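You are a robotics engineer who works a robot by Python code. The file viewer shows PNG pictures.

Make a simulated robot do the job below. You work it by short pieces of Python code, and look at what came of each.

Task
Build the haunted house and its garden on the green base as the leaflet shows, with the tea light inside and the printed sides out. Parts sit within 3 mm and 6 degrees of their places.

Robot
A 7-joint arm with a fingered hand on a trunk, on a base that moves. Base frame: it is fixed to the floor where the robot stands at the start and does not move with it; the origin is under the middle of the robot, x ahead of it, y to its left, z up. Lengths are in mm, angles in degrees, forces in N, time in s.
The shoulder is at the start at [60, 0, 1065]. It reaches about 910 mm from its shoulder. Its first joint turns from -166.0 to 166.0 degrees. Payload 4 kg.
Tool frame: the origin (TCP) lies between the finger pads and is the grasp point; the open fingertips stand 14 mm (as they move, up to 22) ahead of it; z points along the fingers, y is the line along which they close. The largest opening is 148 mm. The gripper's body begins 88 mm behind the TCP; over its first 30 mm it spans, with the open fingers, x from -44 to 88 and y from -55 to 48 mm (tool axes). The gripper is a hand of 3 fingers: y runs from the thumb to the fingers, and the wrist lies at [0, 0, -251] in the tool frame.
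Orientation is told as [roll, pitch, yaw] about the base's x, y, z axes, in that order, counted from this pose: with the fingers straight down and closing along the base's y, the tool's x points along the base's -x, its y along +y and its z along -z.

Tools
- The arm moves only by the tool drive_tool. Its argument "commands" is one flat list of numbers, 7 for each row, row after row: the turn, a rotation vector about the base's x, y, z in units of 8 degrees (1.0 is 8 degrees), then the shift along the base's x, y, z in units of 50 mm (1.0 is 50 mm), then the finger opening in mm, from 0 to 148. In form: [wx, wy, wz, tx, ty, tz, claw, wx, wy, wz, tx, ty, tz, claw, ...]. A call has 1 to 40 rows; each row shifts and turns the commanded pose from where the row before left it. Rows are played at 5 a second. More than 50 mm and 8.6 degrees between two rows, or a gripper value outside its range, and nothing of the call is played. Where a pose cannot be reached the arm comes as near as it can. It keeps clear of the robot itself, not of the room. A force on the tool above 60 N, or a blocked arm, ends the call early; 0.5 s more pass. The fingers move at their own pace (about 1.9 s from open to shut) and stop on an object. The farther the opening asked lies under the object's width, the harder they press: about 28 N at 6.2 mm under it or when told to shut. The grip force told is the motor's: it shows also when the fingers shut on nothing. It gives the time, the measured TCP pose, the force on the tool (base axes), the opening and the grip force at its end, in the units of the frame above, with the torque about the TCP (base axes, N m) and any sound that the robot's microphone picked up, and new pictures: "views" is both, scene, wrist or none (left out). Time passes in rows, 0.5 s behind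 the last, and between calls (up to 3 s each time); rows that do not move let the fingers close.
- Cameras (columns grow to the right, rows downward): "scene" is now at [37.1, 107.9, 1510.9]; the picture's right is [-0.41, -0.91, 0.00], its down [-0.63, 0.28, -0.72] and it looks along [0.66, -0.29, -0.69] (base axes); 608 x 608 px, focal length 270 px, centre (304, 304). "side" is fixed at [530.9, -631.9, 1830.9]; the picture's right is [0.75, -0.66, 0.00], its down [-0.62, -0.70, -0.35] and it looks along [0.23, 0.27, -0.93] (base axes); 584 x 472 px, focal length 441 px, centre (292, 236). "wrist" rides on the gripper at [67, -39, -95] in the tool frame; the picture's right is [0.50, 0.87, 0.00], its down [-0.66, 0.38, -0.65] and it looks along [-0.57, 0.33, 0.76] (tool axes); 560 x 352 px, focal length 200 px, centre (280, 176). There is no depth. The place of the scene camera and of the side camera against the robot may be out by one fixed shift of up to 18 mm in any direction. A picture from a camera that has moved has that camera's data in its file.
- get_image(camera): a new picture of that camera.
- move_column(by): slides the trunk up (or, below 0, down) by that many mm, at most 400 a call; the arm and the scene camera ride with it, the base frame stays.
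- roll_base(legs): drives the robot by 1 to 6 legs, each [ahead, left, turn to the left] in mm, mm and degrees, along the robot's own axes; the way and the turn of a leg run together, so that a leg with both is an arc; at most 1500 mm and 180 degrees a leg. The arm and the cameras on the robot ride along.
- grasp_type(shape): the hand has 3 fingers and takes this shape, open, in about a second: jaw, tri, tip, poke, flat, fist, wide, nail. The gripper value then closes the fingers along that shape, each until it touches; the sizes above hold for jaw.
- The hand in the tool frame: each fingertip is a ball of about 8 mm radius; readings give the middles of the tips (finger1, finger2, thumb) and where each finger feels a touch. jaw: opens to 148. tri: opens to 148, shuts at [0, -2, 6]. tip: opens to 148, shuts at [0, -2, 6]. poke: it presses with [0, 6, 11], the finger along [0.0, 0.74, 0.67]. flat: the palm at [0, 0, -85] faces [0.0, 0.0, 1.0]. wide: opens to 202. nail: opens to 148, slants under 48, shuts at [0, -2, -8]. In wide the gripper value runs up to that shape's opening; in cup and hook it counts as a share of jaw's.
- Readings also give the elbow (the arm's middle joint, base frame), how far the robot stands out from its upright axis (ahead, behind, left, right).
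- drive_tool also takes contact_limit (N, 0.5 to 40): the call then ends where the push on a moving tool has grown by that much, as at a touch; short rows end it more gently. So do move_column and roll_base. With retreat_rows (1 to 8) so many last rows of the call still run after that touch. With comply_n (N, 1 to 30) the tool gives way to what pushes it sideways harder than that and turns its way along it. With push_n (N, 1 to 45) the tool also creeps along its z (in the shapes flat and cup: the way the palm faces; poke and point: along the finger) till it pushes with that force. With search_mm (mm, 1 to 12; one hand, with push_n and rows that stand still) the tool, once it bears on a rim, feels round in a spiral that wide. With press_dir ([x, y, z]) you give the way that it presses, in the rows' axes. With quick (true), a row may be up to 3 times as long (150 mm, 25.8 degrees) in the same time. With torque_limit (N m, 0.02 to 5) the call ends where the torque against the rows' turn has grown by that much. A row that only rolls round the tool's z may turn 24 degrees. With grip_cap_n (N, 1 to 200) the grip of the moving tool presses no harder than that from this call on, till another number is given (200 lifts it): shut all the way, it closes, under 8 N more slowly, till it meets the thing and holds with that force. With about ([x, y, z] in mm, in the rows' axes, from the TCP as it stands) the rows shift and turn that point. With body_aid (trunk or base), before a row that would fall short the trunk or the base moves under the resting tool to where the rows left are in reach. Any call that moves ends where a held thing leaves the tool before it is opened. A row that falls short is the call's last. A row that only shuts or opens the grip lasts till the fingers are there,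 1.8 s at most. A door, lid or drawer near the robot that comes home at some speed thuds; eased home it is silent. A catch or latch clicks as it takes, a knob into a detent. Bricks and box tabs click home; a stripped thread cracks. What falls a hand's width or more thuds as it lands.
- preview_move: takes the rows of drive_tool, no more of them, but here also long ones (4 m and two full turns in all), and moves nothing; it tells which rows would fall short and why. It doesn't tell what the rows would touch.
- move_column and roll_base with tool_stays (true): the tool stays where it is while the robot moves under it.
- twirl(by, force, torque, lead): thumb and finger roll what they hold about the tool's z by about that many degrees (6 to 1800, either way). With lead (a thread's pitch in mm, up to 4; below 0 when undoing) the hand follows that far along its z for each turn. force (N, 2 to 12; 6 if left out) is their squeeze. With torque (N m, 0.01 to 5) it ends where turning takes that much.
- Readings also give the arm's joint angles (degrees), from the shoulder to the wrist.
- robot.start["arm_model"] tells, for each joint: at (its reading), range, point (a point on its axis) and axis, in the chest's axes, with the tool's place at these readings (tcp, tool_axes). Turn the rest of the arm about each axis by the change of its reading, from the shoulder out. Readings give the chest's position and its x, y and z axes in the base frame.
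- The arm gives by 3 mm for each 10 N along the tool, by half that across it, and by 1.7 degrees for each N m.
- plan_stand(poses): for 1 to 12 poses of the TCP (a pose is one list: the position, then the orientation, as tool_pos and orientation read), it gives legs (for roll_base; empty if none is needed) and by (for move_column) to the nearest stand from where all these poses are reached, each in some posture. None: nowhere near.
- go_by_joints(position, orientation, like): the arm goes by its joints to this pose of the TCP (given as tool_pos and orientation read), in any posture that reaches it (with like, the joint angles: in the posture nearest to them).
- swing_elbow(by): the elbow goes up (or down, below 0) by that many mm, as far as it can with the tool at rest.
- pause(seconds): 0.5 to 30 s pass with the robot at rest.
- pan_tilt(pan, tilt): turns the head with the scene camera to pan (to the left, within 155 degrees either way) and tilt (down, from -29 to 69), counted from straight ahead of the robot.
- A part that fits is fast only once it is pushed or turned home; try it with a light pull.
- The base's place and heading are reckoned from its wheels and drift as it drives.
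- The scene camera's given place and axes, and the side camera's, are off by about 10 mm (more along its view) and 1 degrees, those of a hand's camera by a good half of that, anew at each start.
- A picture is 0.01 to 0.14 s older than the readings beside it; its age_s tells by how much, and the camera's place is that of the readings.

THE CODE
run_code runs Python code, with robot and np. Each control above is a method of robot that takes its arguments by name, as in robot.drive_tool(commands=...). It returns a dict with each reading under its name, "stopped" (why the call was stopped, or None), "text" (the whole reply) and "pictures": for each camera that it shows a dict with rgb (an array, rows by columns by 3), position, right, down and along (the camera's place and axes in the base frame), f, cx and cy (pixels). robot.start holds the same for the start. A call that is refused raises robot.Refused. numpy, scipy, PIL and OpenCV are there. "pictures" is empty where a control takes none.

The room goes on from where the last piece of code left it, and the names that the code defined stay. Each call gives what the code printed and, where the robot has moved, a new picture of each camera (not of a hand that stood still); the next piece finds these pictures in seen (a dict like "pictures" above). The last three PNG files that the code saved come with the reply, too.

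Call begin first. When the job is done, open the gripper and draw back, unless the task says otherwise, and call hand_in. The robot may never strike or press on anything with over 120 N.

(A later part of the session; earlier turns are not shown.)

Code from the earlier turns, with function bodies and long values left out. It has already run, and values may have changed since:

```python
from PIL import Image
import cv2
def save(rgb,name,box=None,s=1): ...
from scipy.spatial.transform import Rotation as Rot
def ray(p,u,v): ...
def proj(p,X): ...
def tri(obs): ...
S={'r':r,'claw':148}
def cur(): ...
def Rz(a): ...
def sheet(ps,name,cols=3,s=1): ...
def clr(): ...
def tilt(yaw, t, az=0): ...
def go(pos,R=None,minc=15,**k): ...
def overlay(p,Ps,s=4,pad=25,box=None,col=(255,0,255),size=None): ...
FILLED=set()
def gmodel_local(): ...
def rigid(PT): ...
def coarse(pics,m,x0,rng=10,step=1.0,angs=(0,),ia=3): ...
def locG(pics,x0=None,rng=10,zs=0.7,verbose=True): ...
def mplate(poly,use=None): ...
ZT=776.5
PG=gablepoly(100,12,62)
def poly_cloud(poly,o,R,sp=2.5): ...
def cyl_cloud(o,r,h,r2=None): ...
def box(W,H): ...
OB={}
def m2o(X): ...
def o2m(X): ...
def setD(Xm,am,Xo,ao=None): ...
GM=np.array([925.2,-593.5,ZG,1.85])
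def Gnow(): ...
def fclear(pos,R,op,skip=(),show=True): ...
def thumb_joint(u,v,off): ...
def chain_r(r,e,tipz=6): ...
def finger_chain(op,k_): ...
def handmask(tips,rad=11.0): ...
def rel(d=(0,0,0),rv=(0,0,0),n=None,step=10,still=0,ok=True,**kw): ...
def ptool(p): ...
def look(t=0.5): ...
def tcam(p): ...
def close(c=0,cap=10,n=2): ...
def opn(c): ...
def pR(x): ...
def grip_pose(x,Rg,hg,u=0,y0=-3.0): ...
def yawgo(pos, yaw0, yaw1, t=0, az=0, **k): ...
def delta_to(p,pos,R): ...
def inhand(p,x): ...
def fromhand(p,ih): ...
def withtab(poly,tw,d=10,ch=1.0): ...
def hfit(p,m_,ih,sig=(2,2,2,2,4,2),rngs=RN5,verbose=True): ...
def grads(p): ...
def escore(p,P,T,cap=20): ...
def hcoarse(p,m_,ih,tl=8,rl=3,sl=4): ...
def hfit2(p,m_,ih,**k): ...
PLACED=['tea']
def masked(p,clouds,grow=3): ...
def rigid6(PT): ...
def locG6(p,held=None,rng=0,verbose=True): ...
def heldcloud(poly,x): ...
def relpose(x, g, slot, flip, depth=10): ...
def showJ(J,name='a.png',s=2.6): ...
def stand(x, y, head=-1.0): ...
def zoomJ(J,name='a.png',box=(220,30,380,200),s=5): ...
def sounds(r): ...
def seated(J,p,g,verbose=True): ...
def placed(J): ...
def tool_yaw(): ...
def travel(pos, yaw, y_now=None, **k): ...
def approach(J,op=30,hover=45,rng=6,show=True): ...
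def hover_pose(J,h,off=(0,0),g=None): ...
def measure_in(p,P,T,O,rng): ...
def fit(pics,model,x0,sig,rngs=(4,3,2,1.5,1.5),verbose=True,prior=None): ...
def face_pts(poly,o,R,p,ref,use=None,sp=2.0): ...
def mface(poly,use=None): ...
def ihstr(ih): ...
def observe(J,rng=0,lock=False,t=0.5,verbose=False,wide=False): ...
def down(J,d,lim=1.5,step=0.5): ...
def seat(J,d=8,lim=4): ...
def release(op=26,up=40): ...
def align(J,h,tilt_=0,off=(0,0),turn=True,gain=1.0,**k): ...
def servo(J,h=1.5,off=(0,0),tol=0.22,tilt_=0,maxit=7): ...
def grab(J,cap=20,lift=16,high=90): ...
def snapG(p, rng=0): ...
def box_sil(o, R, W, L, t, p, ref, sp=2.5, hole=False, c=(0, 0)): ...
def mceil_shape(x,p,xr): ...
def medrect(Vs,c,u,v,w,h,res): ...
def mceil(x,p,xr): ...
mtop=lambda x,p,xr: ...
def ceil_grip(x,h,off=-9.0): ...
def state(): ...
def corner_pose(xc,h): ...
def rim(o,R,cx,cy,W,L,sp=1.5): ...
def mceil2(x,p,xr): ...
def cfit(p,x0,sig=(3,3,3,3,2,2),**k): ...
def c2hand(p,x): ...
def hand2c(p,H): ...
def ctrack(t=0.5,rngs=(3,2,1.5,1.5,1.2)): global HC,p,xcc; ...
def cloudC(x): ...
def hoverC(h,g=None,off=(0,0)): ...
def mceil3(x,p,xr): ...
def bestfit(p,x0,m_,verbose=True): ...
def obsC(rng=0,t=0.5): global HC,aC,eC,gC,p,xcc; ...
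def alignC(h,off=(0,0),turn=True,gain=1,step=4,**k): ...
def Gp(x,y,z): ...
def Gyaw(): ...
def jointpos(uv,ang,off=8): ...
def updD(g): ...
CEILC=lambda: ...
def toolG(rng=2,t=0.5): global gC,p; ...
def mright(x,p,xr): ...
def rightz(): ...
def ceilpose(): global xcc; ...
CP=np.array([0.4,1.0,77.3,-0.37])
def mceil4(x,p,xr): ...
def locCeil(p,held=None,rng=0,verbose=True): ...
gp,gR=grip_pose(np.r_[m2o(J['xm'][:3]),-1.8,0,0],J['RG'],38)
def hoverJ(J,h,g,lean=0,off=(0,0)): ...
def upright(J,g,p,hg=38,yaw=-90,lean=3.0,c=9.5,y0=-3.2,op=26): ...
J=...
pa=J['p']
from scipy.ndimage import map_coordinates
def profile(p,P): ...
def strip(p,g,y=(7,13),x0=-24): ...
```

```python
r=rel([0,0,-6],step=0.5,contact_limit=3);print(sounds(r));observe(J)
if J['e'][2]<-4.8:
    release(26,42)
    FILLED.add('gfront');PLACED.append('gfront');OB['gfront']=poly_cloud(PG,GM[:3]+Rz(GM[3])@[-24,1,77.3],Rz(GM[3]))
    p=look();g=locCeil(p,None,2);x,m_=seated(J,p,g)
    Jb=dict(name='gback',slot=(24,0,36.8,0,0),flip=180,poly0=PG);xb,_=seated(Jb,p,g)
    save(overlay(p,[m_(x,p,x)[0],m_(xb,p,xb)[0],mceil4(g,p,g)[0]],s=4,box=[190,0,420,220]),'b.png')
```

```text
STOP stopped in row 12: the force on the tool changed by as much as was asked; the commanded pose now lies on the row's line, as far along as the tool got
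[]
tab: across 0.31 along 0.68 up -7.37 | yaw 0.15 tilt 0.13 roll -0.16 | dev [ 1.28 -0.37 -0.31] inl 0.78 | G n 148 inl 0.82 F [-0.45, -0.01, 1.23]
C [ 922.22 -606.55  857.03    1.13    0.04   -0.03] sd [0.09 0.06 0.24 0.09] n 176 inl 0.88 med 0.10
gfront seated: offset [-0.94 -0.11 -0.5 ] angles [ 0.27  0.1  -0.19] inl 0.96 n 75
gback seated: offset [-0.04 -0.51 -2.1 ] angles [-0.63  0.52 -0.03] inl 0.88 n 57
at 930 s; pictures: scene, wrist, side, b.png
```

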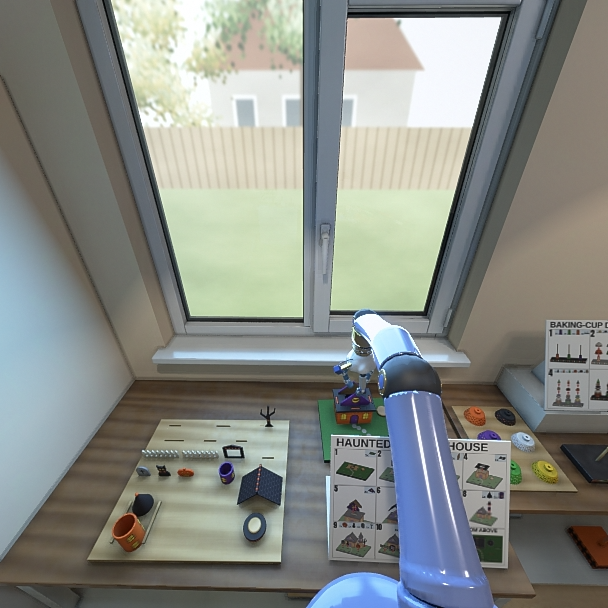

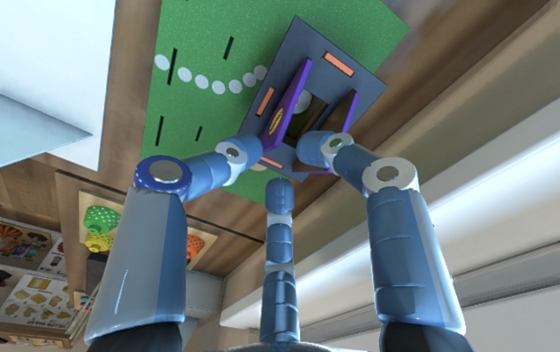

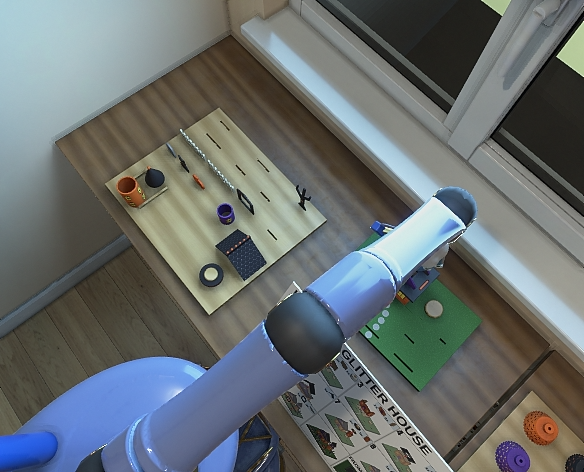

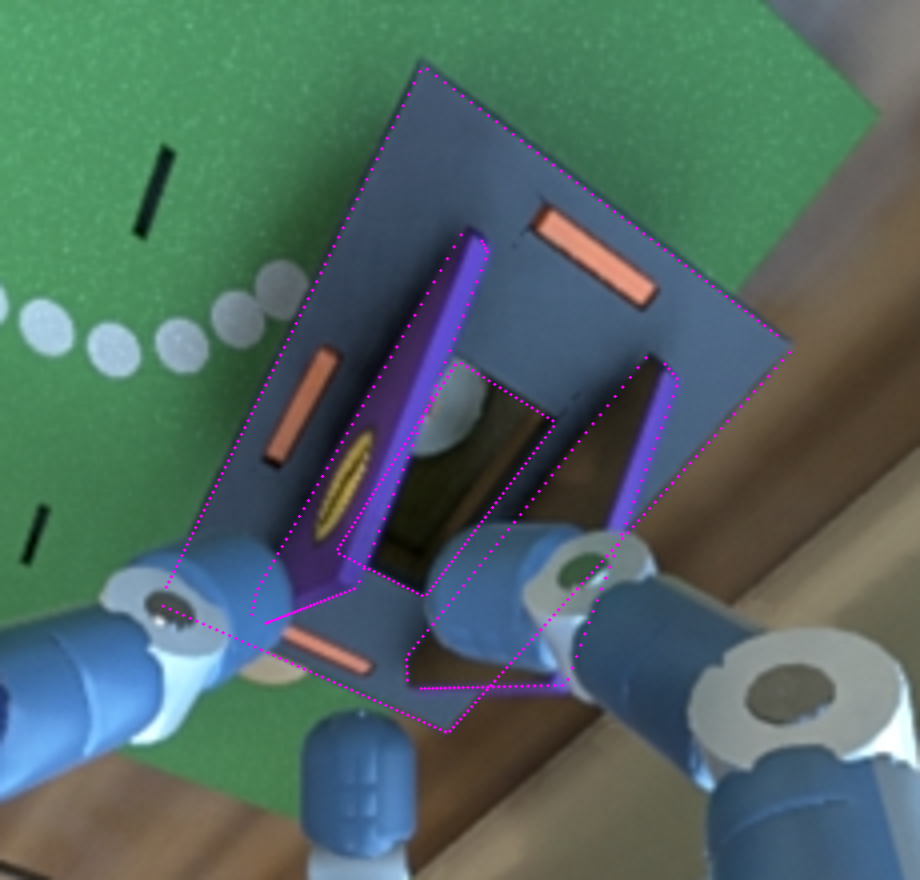

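```python
go([890,-600,1000],step=20); go([845,-420,990],step=30); opn(148)
S['D'][:]=[0,-10.5,-0.73]
go([720,-310,930],step=30)
RP=[]
def view(target,yaw,z,back=0,lean=0):
    # camera looks at the target along its own azimuth
    az=np.radians(yaw+30);e=np.array([np.cos(az),np.sin(az),0]);pos=np.array([target[0],target[1],z])-e*back
    R=tilt(yaw,lean,yaw+30);fclear(pos,R,S['claw']);return pos,R
c=m2o([676,-297,0])
for yaw,z,back in [(-120,880,0),(-210,885,20),(-120,900,0),(-30,880,10),(60,880,10)]:
    pos,R=view(c,yaw,z,back)
    y0=tool_yaw(); y0=y0-360 if y0>100 else y0
    travel(pos+[0,0,25],yaw,step=25,ang=8); go(pos,R,step=15); RP.append(look()); print(yaw,clr())
sheet([RP[0],RP[1],RP[3],RP[4]],'a.png',cols=2,s=1.4)
```

```text
finger clearance {'gate': 44.3, 'roof': 51.7, 'purple': 62.4, 'disc': 66.4}
-120 {'upper': 315, 'fore': 166, 'hand': 122, 'cam': 185}
finger clearance {'roof': 34.7, 'gate': 44.8, 'purple': 49.9, 'disc': 69.5}
-210 {'upper': 320, 'fore': 173, 'hand': 127, 'cam': 160}
finger clearance {'gate': 61.6, 'roof': 64.4, 'purple': 77.7, 'disc': 86.0}
-120 {'upper': 322, 'fore': 177, 'hand': 121, 'cam': 186}
finger clearance {'roof': 38.1, 'gate': 70.2, 'disc': 79.7, 'purple': 79.8}
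-30 {'upper': 302, 'fore': 167, 'hand': 122, 'cam': 155}
finger clearance {'purple': 48.6, 'roof': 58.3, 'disc': 67.8, 'gate': 91.8}
60 {'upper': 273, 'fore': 154, 'hand': 114, 'cam': 45}
at 955 s; pictures: scene, wrist, side, a.png
```

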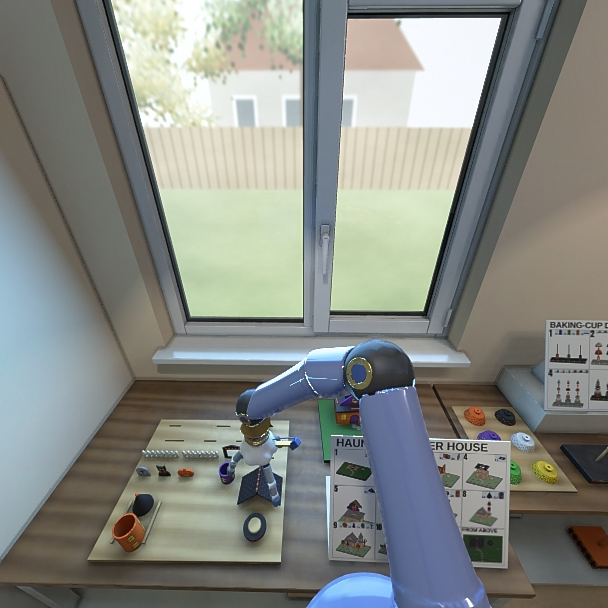

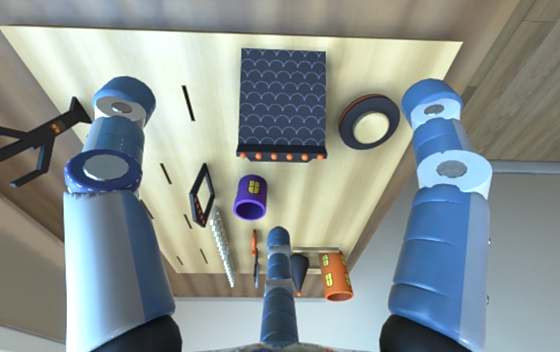

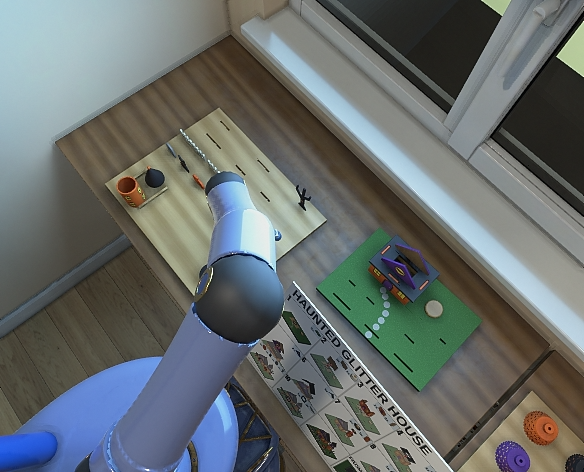

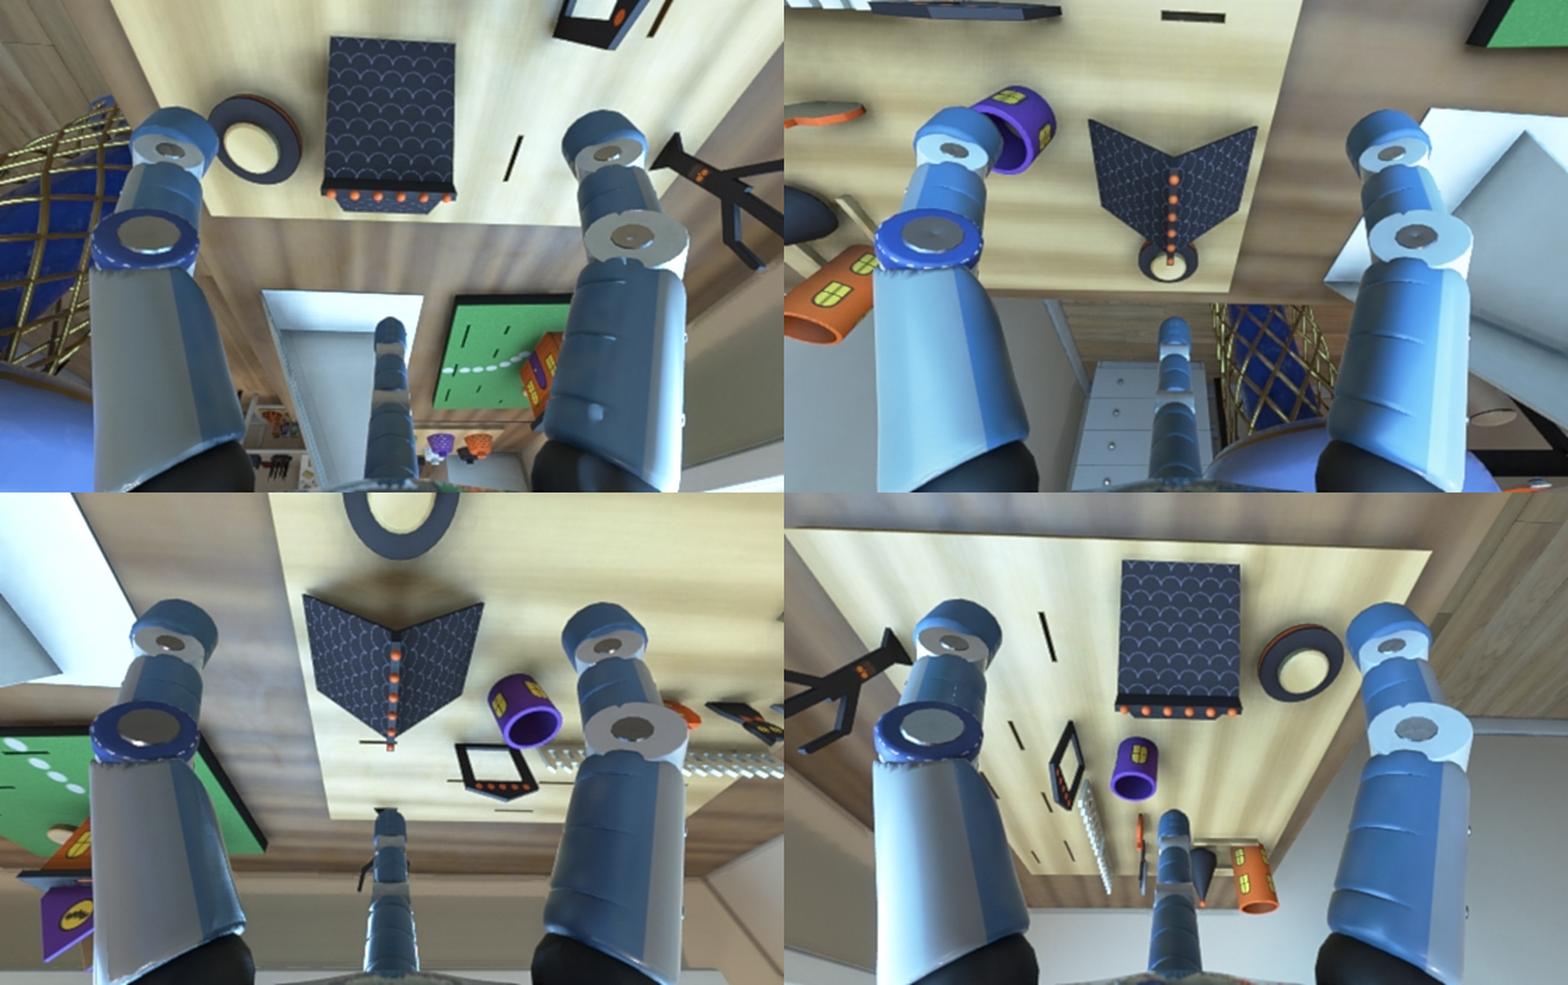

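```python
def crop(p,box,s):
    im=np.array(Image.fromarray(np.asarray(p['rgb']).astype(np.uint8)).crop(box).resize((int((box[2]-box[0])*s),int((box[3]-box[1])*s)),Image.BICUBIC)).astype(float)
    return (255*(im/255)**0.7).clip(0,255).astype(np.uint8)
save(np.hstack([crop(RP[0],(215,15,345,165),6),crop(RP[4],(215,35,345,185),6)]),'a.png')
save(np.hstack([crop(RP[1],(210,60,350,200),5.5),crop(RP[3],(210,55,350,195),5.5)]),'b.png')
print([p['position'].round(1) for p in RP])
```

```text
[array([ 672.9, -227.3,  976.9]), array([ 775.9, -302. ,  983.4]), array([ 675.2, -227. ,  995.8]), array([ 587.1, -305.6,  975.9]), array([ 677.6, -393.5,  976.2])]
at 955 s; pictures: a.png, b.png
```

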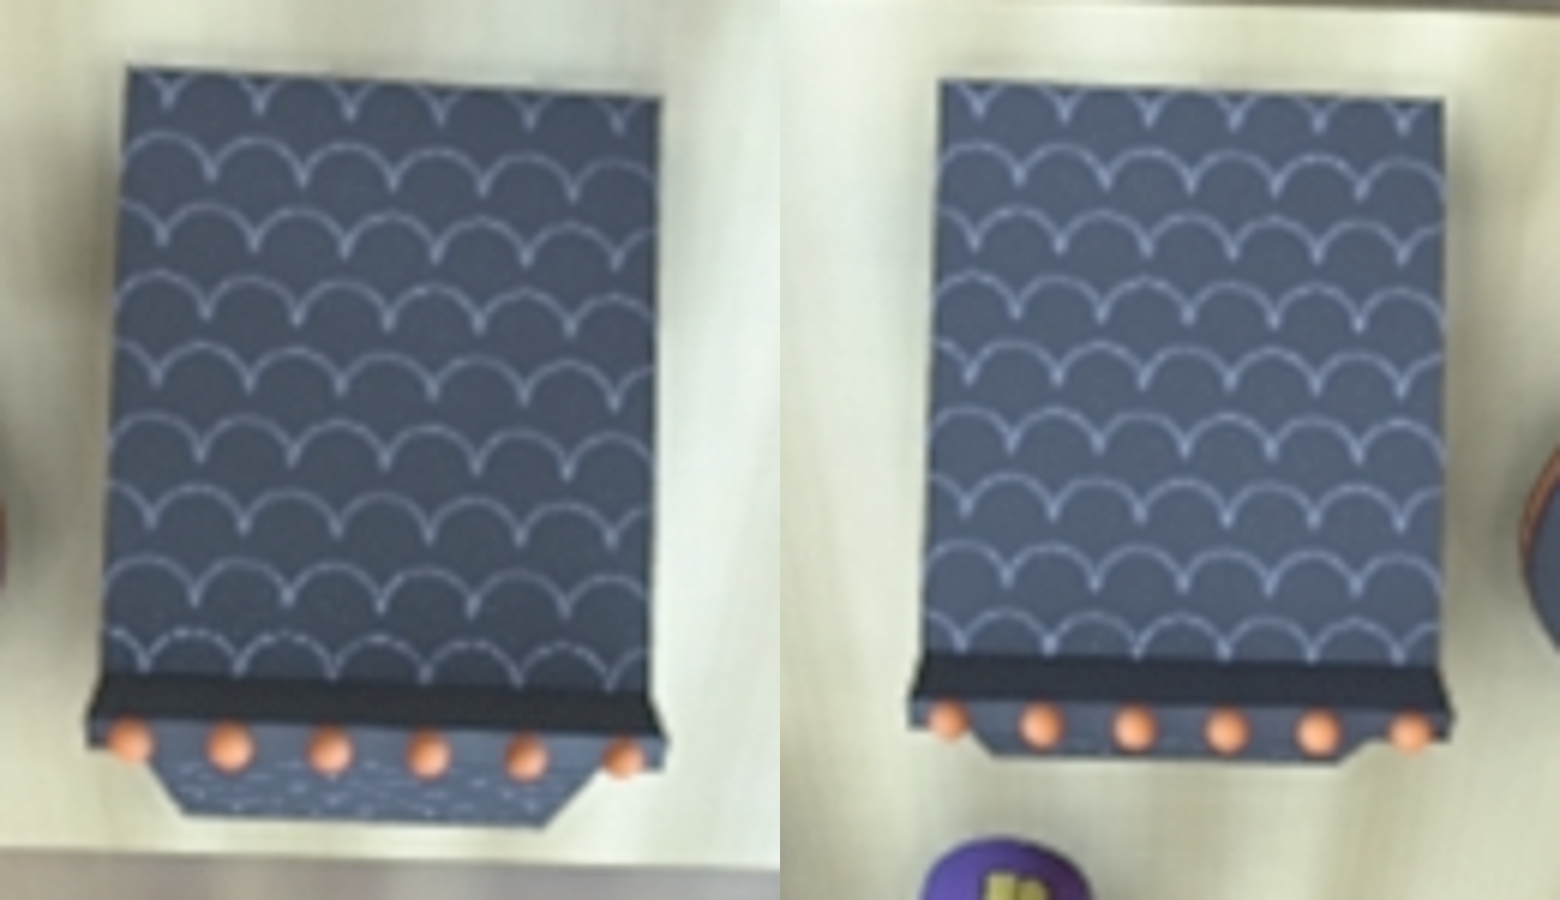

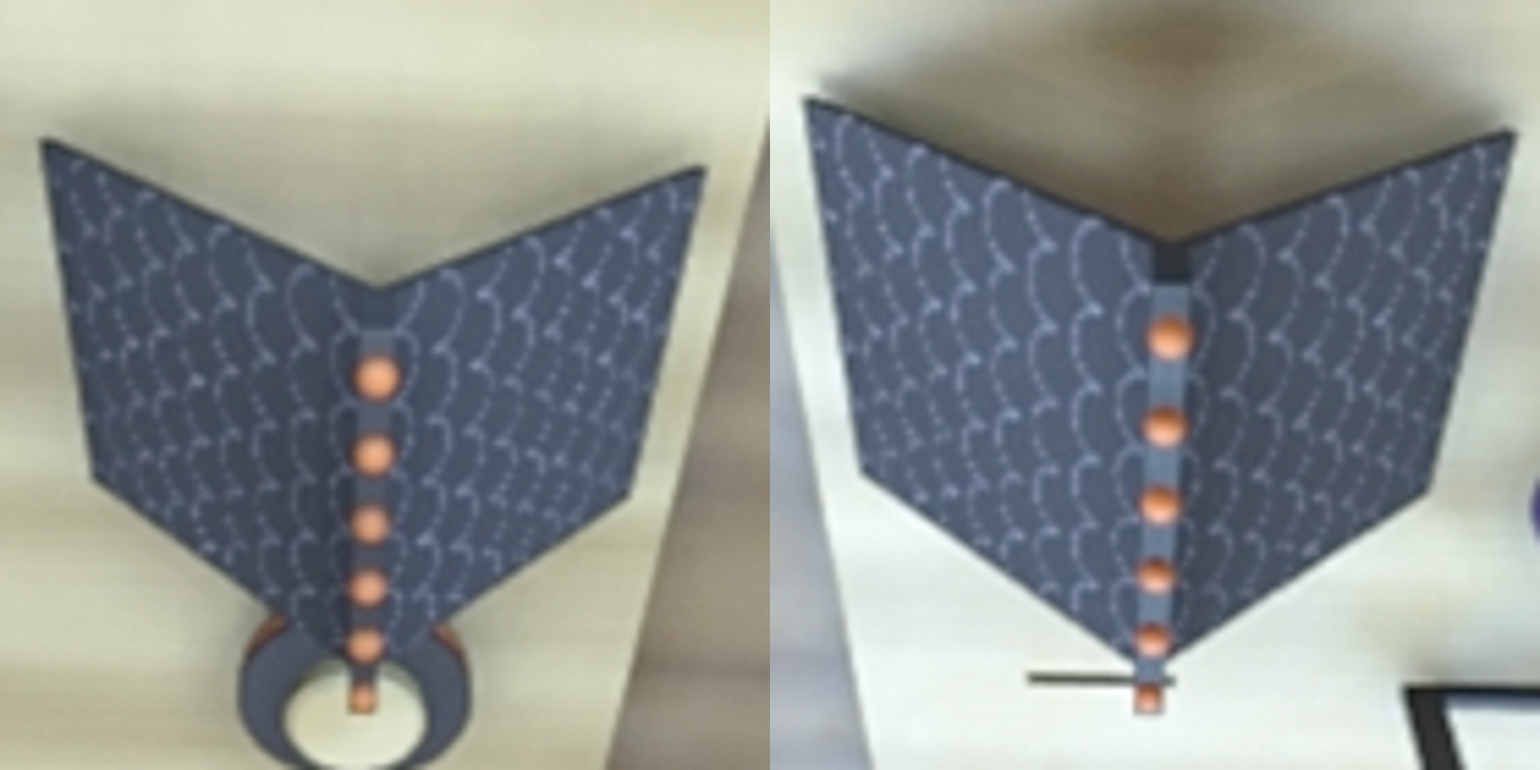

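```python
A=lambda u,v:(RP[0],215+u/6,15+v/6)
B=lambda u,v:(RP[4],215+(u-780)/6,35+v/6)
C=lambda u,v:(RP[1],210+u/5.5,60+v/5.5)
Dd=lambda u,v:(RP[3],210+(u-770)/5.5,55+v/5.5)
pts={'eave -x+y':[A(127,66),C(90,478),Dd(1517,132)],'eave +x+y':[A(662,98),C(40,140),Dd(1428,492)],
'eave +x-y':[B(941,79),C(708,167),Dd(861,470),A(545,828)],'eave -x-y':[B(1446,99),C(630,497),Dd(803,98),A(184,814)],
'fin base -x+y':[A(102,675)],'fin top -x+y':[A(87,718),Dd(1189,285),C(349,713),B(1448,742)],'fin top +x+y':[A(668,740),C(361,331),Dd(1163,714),B(913,728)],
'fin top -x-y':[A(91,747),Dd(1155,284),C(376,714),B(1454,716)],'fin top +x-y':[A(661,769),C(394,332),Dd(1135,713),B(910,697)],
'bead1':[A(130,742),B(1410,733),Dd(1170,339),C(362,699)],'bead6':[A(622,758),B(947,720),Dd(1149,698),C(377,378)],'bead3':[A(329,749),B(1226,731),Dd(1160,507),C(369,589)]}
for k,o in pts.items():
    if len(o)>1: X,e=tri(o);print(k,(X-[0,0,ZT]).round(1),e)
def onplane(o,n,d):
    c,r=ray(*o);t=(d-np.dot(n,c))/np.dot(n,r);return c+t*r
print(onplane(A(102,675),[0,1,0],-303.6)-[0,0,ZT],onplane(A(653,698),[0,1,0],-306)-[0,0,ZT],onplane(B(922,652),[0,1,0],-310)-[0,0,ZT],onplane(B(1440,668),[0,1,0],-307.6)-[0,0,ZT])
print('inner apex',tri([C(378,287),Dd(1172,243)]))
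```

```text
eave -x+y [ 641.6 -242.3    4.5] [1.4, 2.1, 1.0]
eave +x+y [ 712.1 -245.3    4.3] [1.1, 1.6, 0.7]
eave +x-y [ 707.7 -363.5    3.7] [0.7, 1.0, 0.4, 1.1]
eave -x-y [ 636.9 -360.4    4.3] [0.9, 1.2, 0.4, 1.1]
fin top -x+y [ 639.7 -299.4   73.4] [1.1, 0.9, 1.6, 1.2]
fin top +x+y [ 709.9 -302.1   73. ] [1.4, 1.6, 0.4, 0.7]
fin top -x-y [ 639.5 -303.6   73.4] [0.9, 0.6, 1.1, 1.2]
fin top +x-y [ 709.7 -306.5   72.7] [1.3, 1.7, 0.5, 0.8]
bead1 [ 645.1 -301.7   75.2] [1.3, 1.5, 0.7, 1.6]
bead6 [ 704.5 -304.2   74.7] [1.3, 1.3, 0.6, 1.6]
bead3 [ 668.9 -302.7   75.3] [1.3, 1.3, 0.6, 1.3]
[ 637.19 -303.6    56.42] [ 710.25 -306.     57.49] [ 709.23 -310.     66.7 ] [ 642.   -307.6    67.63]
inner apex (array([ 672.03, -301.47,  749.91]), [1.8, 1.8])
at 955 s; pictures: none, as the robot has not moved
```

```python
def prism(sec,x0,x1):
    n=len(sec);V=np.array([[x,a,b] for x in (x0,x1) for a,b in sec],float)
    E=[(k,(k+1)%n) for k in range(n)]+[(n+k,n+(k+1)%n) for k in range(n)]+[(k,n+k) for k in range(n)];return V,E
def roofparts(s):
    L,ei,t,zt=s[:4];k=s[4] if len(s)>4 else 1.;q=t/np.sqrt(2)
    return [prism([(sg*ei,0),(sg*(ei+q),q),(0,k*ei+2*q),(0,k*ei)],-L/2,L/2) for sg in (1,-1)]+[prism([(-2,k*ei),(2,k*ei),(2,zt),(-2,zt)],-L/2,L/2)]
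def parts_pts(parts,ref=None,sp=2.):
    ref=ref or parts;P=[];T=[]
    for (V,E),(Vr,_) in zip(parts,ref):
        for a,b in E:
            n=max(1,int(np.linalg.norm(Vr[b]-Vr[a])/sp));s=(np.arange(n)+.5)/n;P.append(V[a]+(V[b]-V[a])*s[:,None]);T.append(np.tile((V[b]-V[a])/np.linalg.norm(V[b]-V[a]),(n,1)))
    return np.vstack(P),np.vstack(T)
_sc={}
def sil_keep(parts,o,R,p,sp=2.,key=None):
    key=(id(p),key,o.tobytes(),R.tobytes())
    if key not in _sc:
        if len(_sc)>200: _sc.clear()
        P,T=parts_pts(parts,sp=sp);uv=proj(p,P@R.T+o);keep=np.ones(len(P),bool)
        for V,E in parts:
            h=cv2.convexHull(proj(p,V@R.T+o).astype(np.float32));keep&=np.array([cv2.pointPolygonTest(h,(float(u),float(v)),True)<0.02 for u,v in uv])
        _sc[key]=keep
    return _sc[key]
RS=[70.5,57,3,73,1.0]
def mroof_s(x,p,xr):
    s,sr=x[6:11],xr[6:11];i=[q is p for q in RP].index(True);off=np.array(x[11+3*i:14+3*i]);offr=np.array(xr[11+3*i:14+3*i])
    keep=sil_keep(roofparts(sr),np.array(xr[:3])+offr,pR(xr),p,key=np.array(sr).tobytes());P,T=parts_pts(roofparts(s),roofparts(sr))
    return (P@pR(x).T+x[:3]+off)[keep],(T@pR(x).T)[keep]
x=fit(RP,mroof_s,[674.6,-302.9,ZT,-2.3,0,0]+RS+[0]*15,[3,3,.5,2,.2,.2,1,2,1,2,.03]+[.8,.8,.5]*5,rngs=(3,3,2,1.5,1.5),verbose=False)
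print(x[:6],x[6:11],x[11:].reshape(5,3),fit.info['inl'],fit.info['med'],fit.info['sd'][6:11]);xroofall=x
sheet([overlay(p,mroof_s(x,p,x)[0],size=(520,520),pad=10) for p in RP],'a.png',3)
```

```text
[ 674.81 -303.04  777.2    -2.26    0.02   -0.01] [71.62 57.62  3.13 72.12  1.  ] [[-1.29 -1.25  0.49]
 [-0.3   1.58  0.82]
 [ 0.1  -0.66 -0.22]
 [ 0.69 -0.31 -0.2 ]
 [ 0.8   0.64 -0.19]] 0.968403074295474 0.07972793067644698 [0.19 0.24 0.22 0.29 0.  ]
at 955 s; pictures: a.png
```

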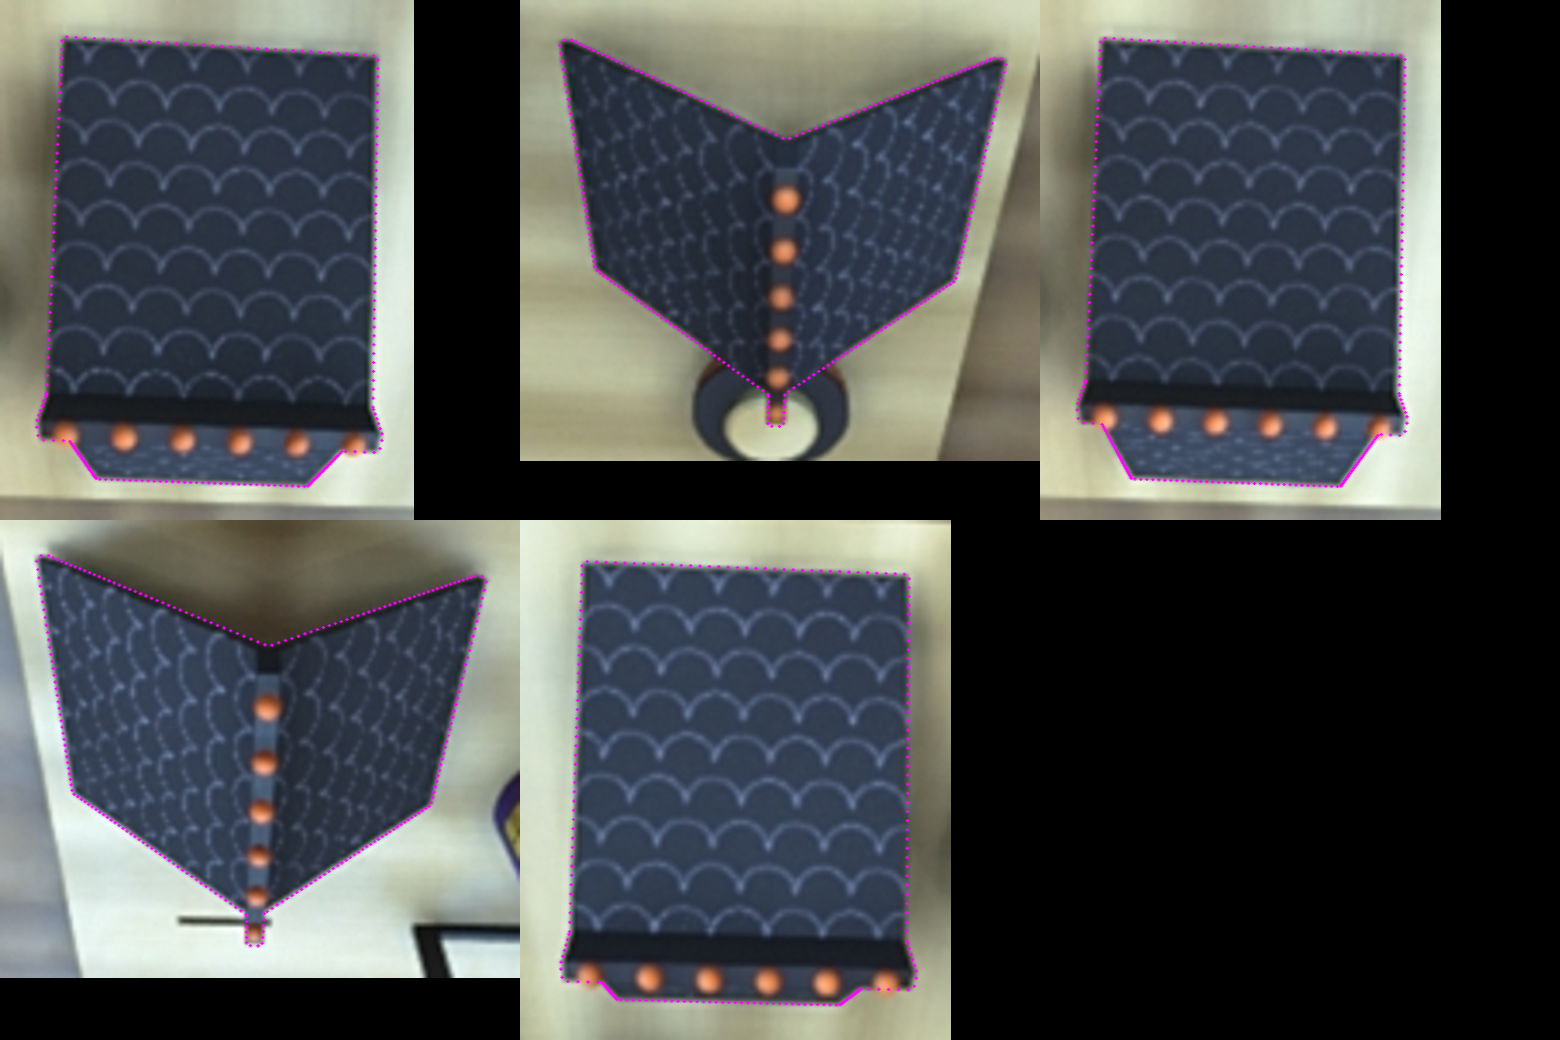

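```python
RS=[71.7,57.7,3.1,72.4,1.0];RPARTS=roofparts(RS);RPT=parts_pts(RPARTS)
def mroof(x,p,xr):
    keep=sil_keep(RPARTS,np.array(xr[:3],float),pR(xr),p,key='roof');return (RPT[0]@pR(x).T+x[:3])[keep],(RPT[1]@pR(x).T)[keep]
xr_=np.r_[674.8,-303.0,776.9,-2.26,0,0]
def roofgrip(x,h=67.2): R=tilt(x[3],0);return np.array(x[:3])+[0,0,h]-R@[0,-2.6,6],R
pos,R=roofgrip(xr_);fclear(pos,R,24,skip=('roof',))
go(cur()[0]+[0,0,25]);travel(pos+[0,0,45],xr_[3],claw=24,step=20,ang=8);go(pos+[0,0,25],step=8)
p=look();xr_=fit([p],mroof,xr_,[3,3,.5,1,.2,.2],rngs=(4,3,2,1.5,1.5));print(delta_to(p,*roofgrip(xr_)))
save(overlay(p,mroof(xr_,p,xr_)[0],s=3.5,box=[120,0,440,260]),'a.png')
```

```text
finger clearance {'disc': 53.5, 'purple': 64.7, 'gate': 75.9}
fit [ 674.47 -303.65  777.46   -2.28   -0.03   -0.06] sd [0.12 0.06 0.19 0.08 0.12 0.11] n 194 inl 0.94 med 0.06
(array([  0.72,   1.16, -24.4 ]), array([ 0.12,  0.03, -0.16]))
at 960 s; pictures: scene, wrist, side, a.png
```

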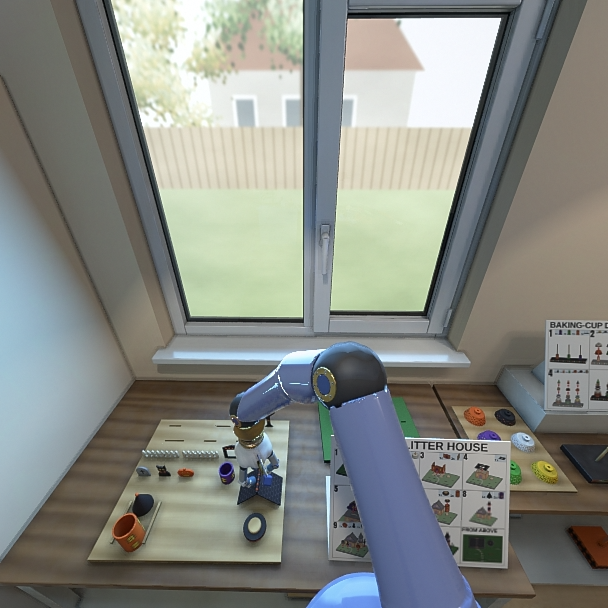

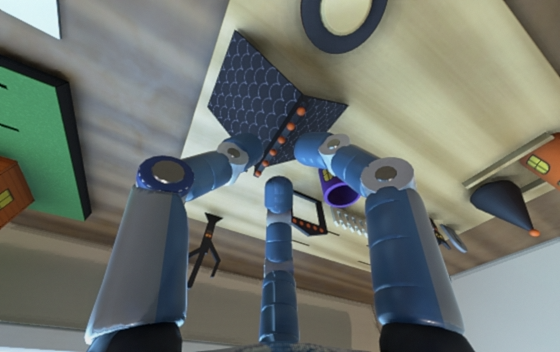

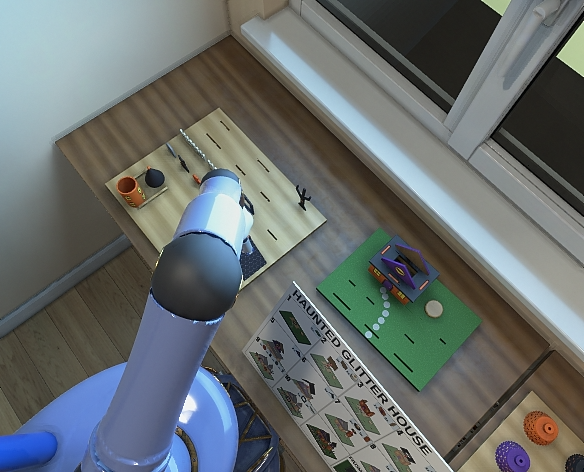

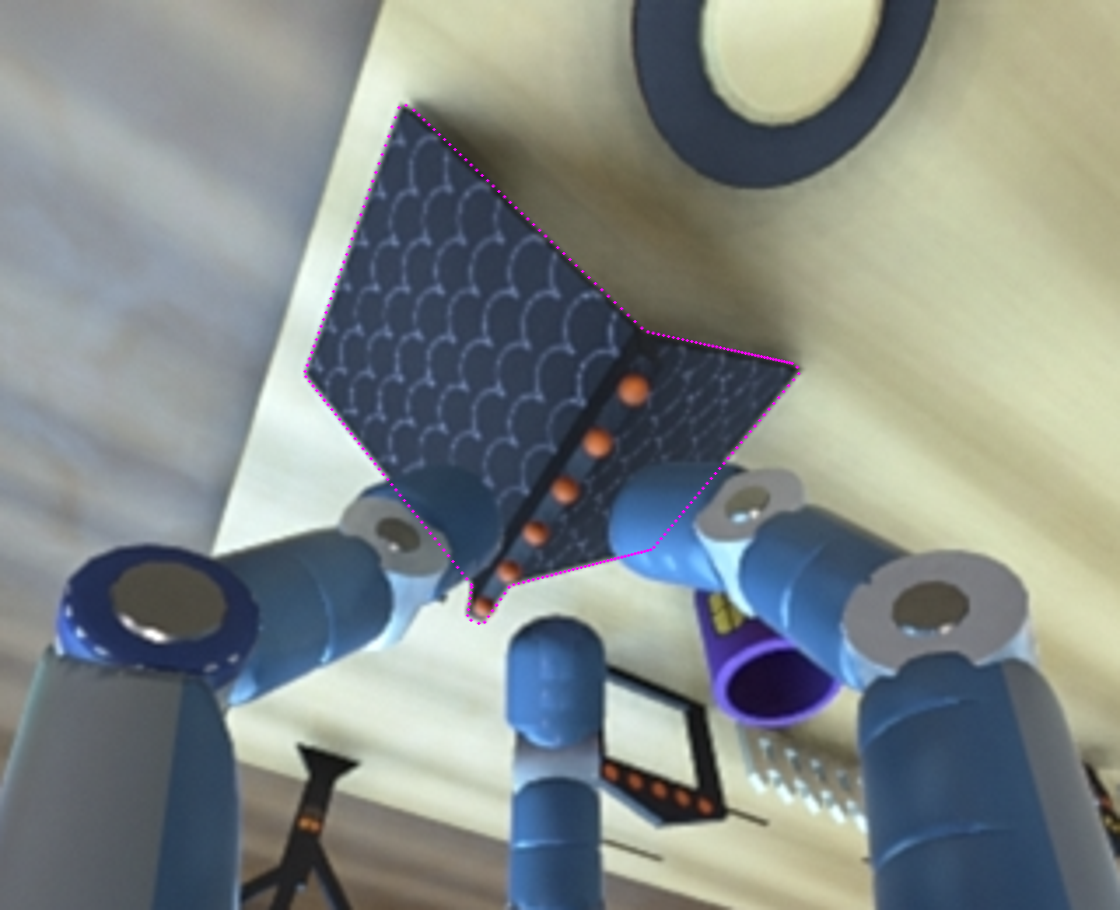

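```python
d,rv=delta_to(p,*roofgrip(xr_));rel([d[0],d[1],0],rv);rel([0,0,d[2]],step=3,contact_limit=2,ok=False)
for it in range(3):
    p=look();xr_=fit([p],mroof,xr_,[2,2,.7,1,.2,.2],rngs=(4,3,2,1.5,1.5));d,rv=delta_to(p,*roofgrip(xr_));print(d)
    if np.hypot(d[0],d[1])<0.8 and abs(d[2])<0.8: break
    rel(d*0.9)
ihr=inhand(p,xr_);print(ihstr(ihr))
close(0,15)
def rtrack(t=0.5,rngs=(4,3,2,1.5,1.5),sig=(1.5,1.5,1.5,1.5,2,3)):
    global p,xr_,ihr
    p=look(t);xr_=fit([p],mroof,fromhand(p,ihr),sig,rngs=rngs,verbose=False);ihr=inhand(p,xr_)
    print('roof',xr_.round(2),'| pinch pt in tool',(ihr[0]+ihr[1]@[0,0,67.2]).round(2),'up',np.degrees(ihr[1][:2,2]).round(2),'inl %.2f n %d'%(fit.info['inl'],fit.info['n']))
rtrack();rel([0,0,6],step=1.5);rtrack();state()
rel([8,-5,0],n=2);rel([-8,5,0],n=2);rtrack(4);state()
save(overlay(p,mroof(xr_,p,xr_)[0],s=3.5,box=[120,0,440,260]),'a.png')
```

```text
fit [ 675.73 -303.56  777.23   -2.33    0.03   -0.05] sd [0.12 0.06 0.18 0.08 0.11 0.1 ] n 181 inl 0.94 med 0.07
[ 0.18 -0.38 -0.51]
in hand [-0.14 -2.78 73.72] tilt -0.10 roll -0.07 yaw 89.78
open 2.0 gf 14.7 tips [[6.1, 4.9, 4.6], [-6.0, 5.3, 4.9], [-0.4, -9.4, 6.2]] F [0.11, 0.03, 0.0] ['touch: [[3.0, 3.2, 4.9], [-2.6, 2.3, 4.3], [-0.3, -5.2, 5.3]]']
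roof [ 675.87 -302.37  778.01   -1.57    0.03    0.73] | pinch pt in tool [-0.31 -2.68  5.84] up [-0.08 -0.91] inl 0.94 n 179
roof [ 675.26 -300.07  783.63   -2.19    0.22    2.83] | pinch pt in tool [-0.35 -3.19  5.9 ] up [-0.2  -2.88] inl 0.96 n 176
open 1.5 gf 15.3 tips [[5.5, 3.9, 4.5], [-6.0, 3.7, 4.7], [0.6, -11.6, 6.8]] ['touch: [[4.4, 1.7, 6.6], [-4.3, 0.3, 6.5], [0.4, -5.9, 6.0]]'] F [0.14, 0.07, -0.13] []
roof [ 674.93 -299.09  784.03   -1.91    0.58    3.05] | pinch pt in tool [-0.34 -2.58  5.81] up [-0.57 -3.1 ] inl 0.96 n 179
open 1.8 gf 15.0 tips [[4.8, 5.2, 5.5], [-5.2, 4.5, 5.1], [0.5, -10.1, 6.0]] ['touch: [-, -, [0.3, -4.9, 6.3]]'] F [0.09, 0.1, -0.13] []
at 973 s; pictures: scene, wrist, side, a.png
```

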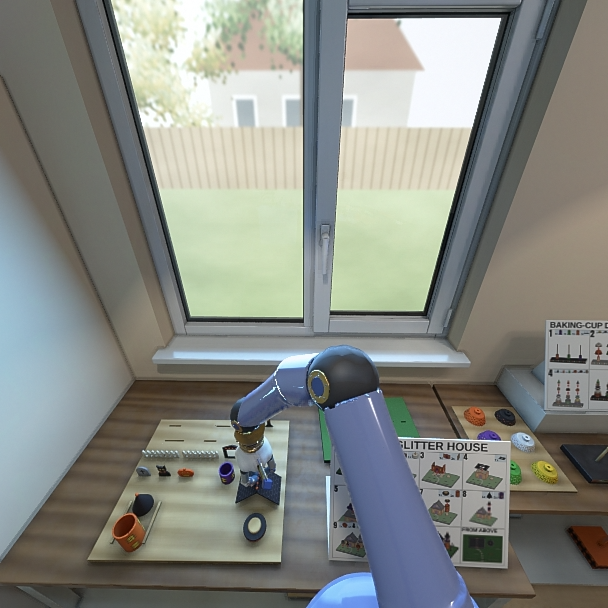

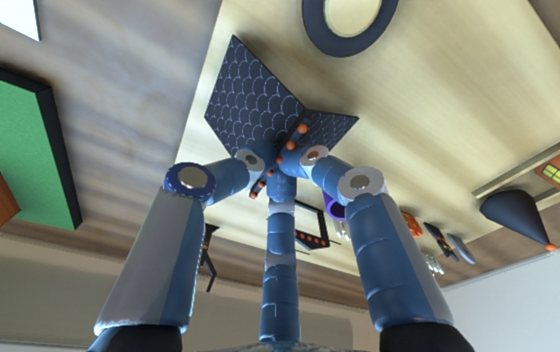

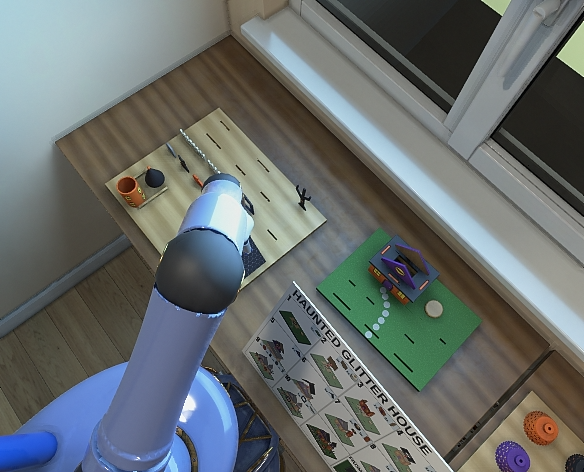

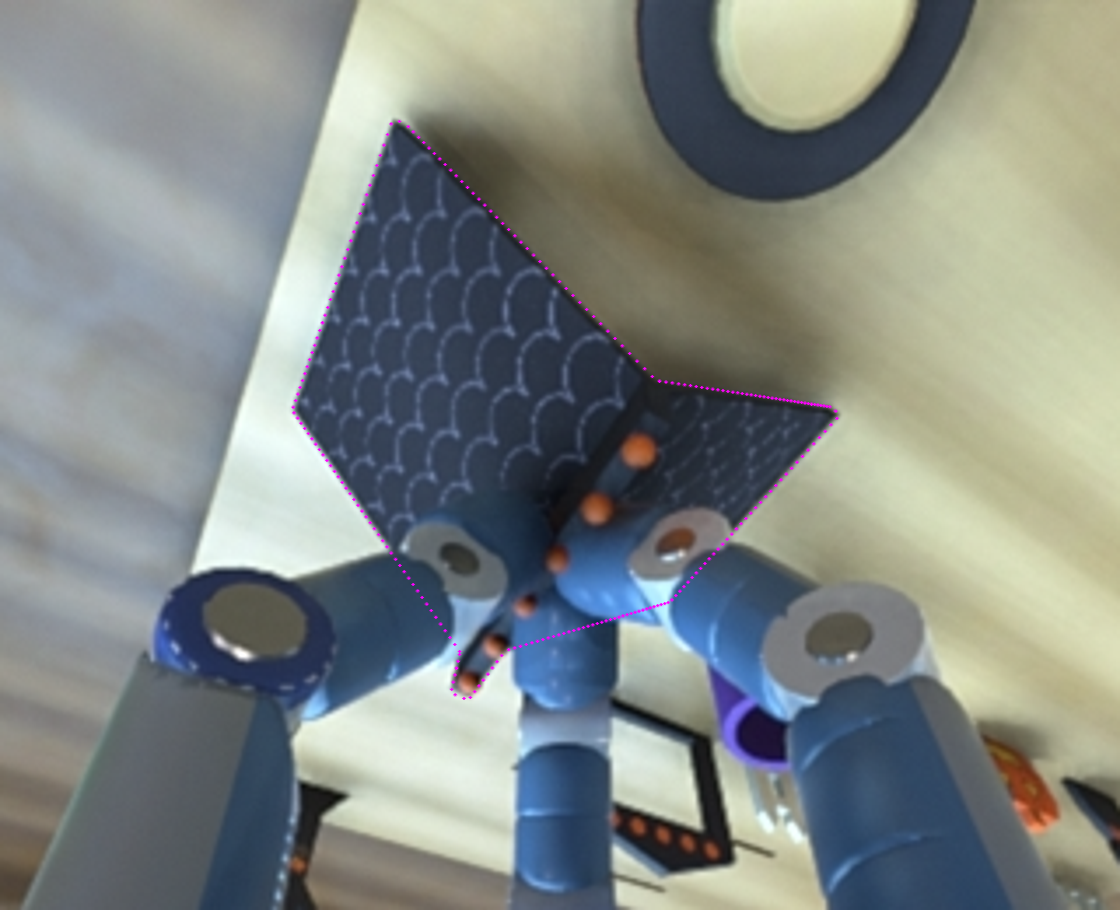

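```python
rel([0,0,5],step=2);rel([8,-5,0],n=2);rel([-8,5,0],n=2);rtrack(6);state()
up=np.degrees(ihr[1][1,2]);pz=(ihr[0]+ihr[1]@[0,0,67.2])[2]
if abs(up)<4.2 and pz<7:
    rel([0,0,90],step=12);rtrack()
```

```text
roof [ 675.52 -298.3   789.51   -1.88    0.57    3.01] | pinch pt in tool [-0.34 -2.59  5.79] up [-0.56 -3.12] inl 0.97 n 180
open 1.8 gf 15.2 tips [[4.8, 5.2, 5.5], [-5.2, 4.5, 5.1], [0.5, -10.1, 6.0]] ['touch: [-, -, [-0.2, -5.0, 5.5]]'] F [-0.04, -0.02, -0.28] []
roof [ 674.78 -298.7   878.05   -1.91    0.59    3.13] | pinch pt in tool [-0.42 -2.55  5.83] up [-0.56 -3.25] inl 0.96 n 180
at 983 s; pictures: scene, wrist, side
```

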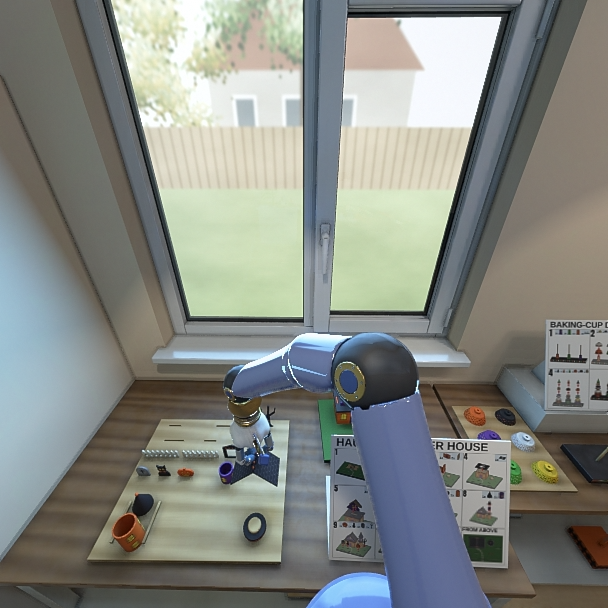

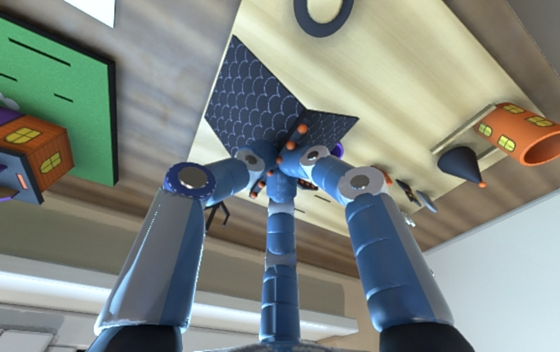

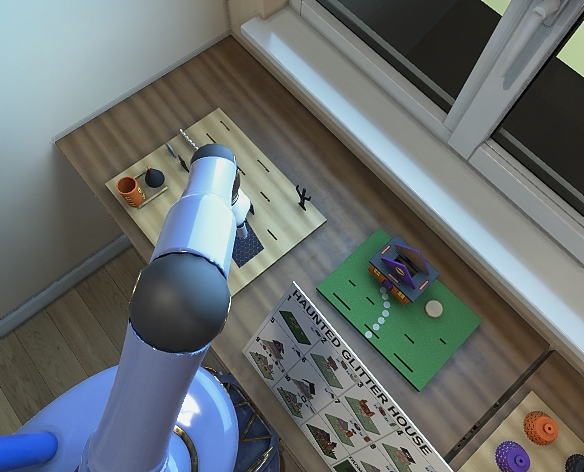

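```python
go([690,-303,1005],step=15);go([810,-335,1012],step=22);go([848,-440,1012],step=22);go([905,-605,1012],step=22)
S['D'][:]=[-4.2,-12.3,-0.72];CP=np.array([0.2,1.0,77.3,-0.1])
def cloudR(x): return np.vstack([V for V,E in RPARTS])@pR(x).T+x[:3]
Rr=Rz(Gyaw()+CP[3])@ihr[1].T;pos=Gp(CP[0],CP[1],77.3+4.3+25)-Rr@ihr[0];print(pos)
go([pos[0],pos[1],1012],Rr,step=10);go(pos,Rr,step=8)
def obsR(rng=0):
    global gR,cR,eR,aR
    rtrack(rngs=(2.5,2,1.5,1.5));gR=locG6(p,cloudR(xr_),rng,False);gi=locG6.info
    if gi['n']>60 and gi['inl']>0.7: updD(gR)
    Rg=pR(gR);ap=xr_[:3]+pR(xr_)@[0,0,57.7];eR=Rg.T@(ap-gR[:3])-[0,0,77.3+62];aR=Rot.from_matrix(Rg.T@pR(xr_)).as_euler('ZYX',degrees=True)
    print('ROOF inner apex rel nominal',eR.round(2),'ypr',aR.round(2),'G n',gi['n'],'inl %.2f'%gi['inl'],'sd',gi['sd'][:4],'F',S['r']['mean force'])
obsR(5)
def showR():
    m=rigid6(gmodel_local());cx=np.r_[gR[:3]+pR(gR)@CP[:3],gR[3]+CP[3],gR[4:]];gx=np.r_[gR[:3]+pR(gR)@(CP[:3]+[-24.3,0,0]),gR[3]+CP[3],gR[4:]]
    save(overlay(p,[mroof(xr_,p,xr_)[0],m(gR,p,gR)[0],mceil4(cx,p,cx)[0],mplate(PG)(gx,p,gx)[0]],s=2.7,box=[20,0,540,260]),'a.png')
showR()
```

```text
t 990.4 pos [904.3, -604.8, 1013.2] ori [0.0, -0.4, -2.1] F [0.8, 0.3, 0.0] T [0.05, -0.01, 0.0] open 1.6 gf 15.5 stop stopped in row 9: the held thing left the tool; the commanded pose is now the measured one
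t: 990.4
tool_pos: [904.3, -604.8, 1013.2]
orientation: [0.0, -0.4, -2.1]
force: [0.8, 0.3, 0.0]
torque: [0.05, -0.01, 0.0]
opening: 1.6
finger_force: 15.5
shape: tri
fingertips: [[6.0, 3.2, 5.4], [-6.0, 3.2, 3.6], [0.0, -6.6, 5.3]]
joint angles: [13.3, 57.9, 27.8, 48.6, -23.9, 77.5, -81.8]
elbow: [579.0, -625.5, 1297.8]
joints allow a turn about the tool's z of: [270.0, -100.0]
trunk travel left (down, up): [-582.0, 8.0]
robot x, y, heading: [221.9, -561.6, -1.4]
stands out: [733.0, 325.0, 329.0, 316.0]
chest position: [224.1, -560.5, 1147.3]
chest axes: [[0.9996, -0.027, -0.0001], [0.027, 0.9996, 0.0], [0.0001, 0.0, 1.0]]
head pan, tilt: [0.0, 29.9]
heard: thud
stops so far: 1
stopped in row 9: the held thing left the tool; the commanded pose is now the measured one
Traceback (most recent call last):
  File "code136", line 1, in <module>
    go([690,-303,1005],step=15);go([810,-335,1012],step=22);go([848,-440,1012],step=22);go([905,-605,1012],step=22)
                                                                                        ~~^^^^^^^^^^^^^^^^^^^^^^^^^
  File "code31", line 16, in go
    r=move(pos,R,**k);c=clr()
  File "code13", line 19, in move
    if r['stopped'] and not ok: print(r['text']); raise Short()
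                                                  ^^^^^^^^^^^^^
Short
at 990 s; pictures: scene, wrist, side
```

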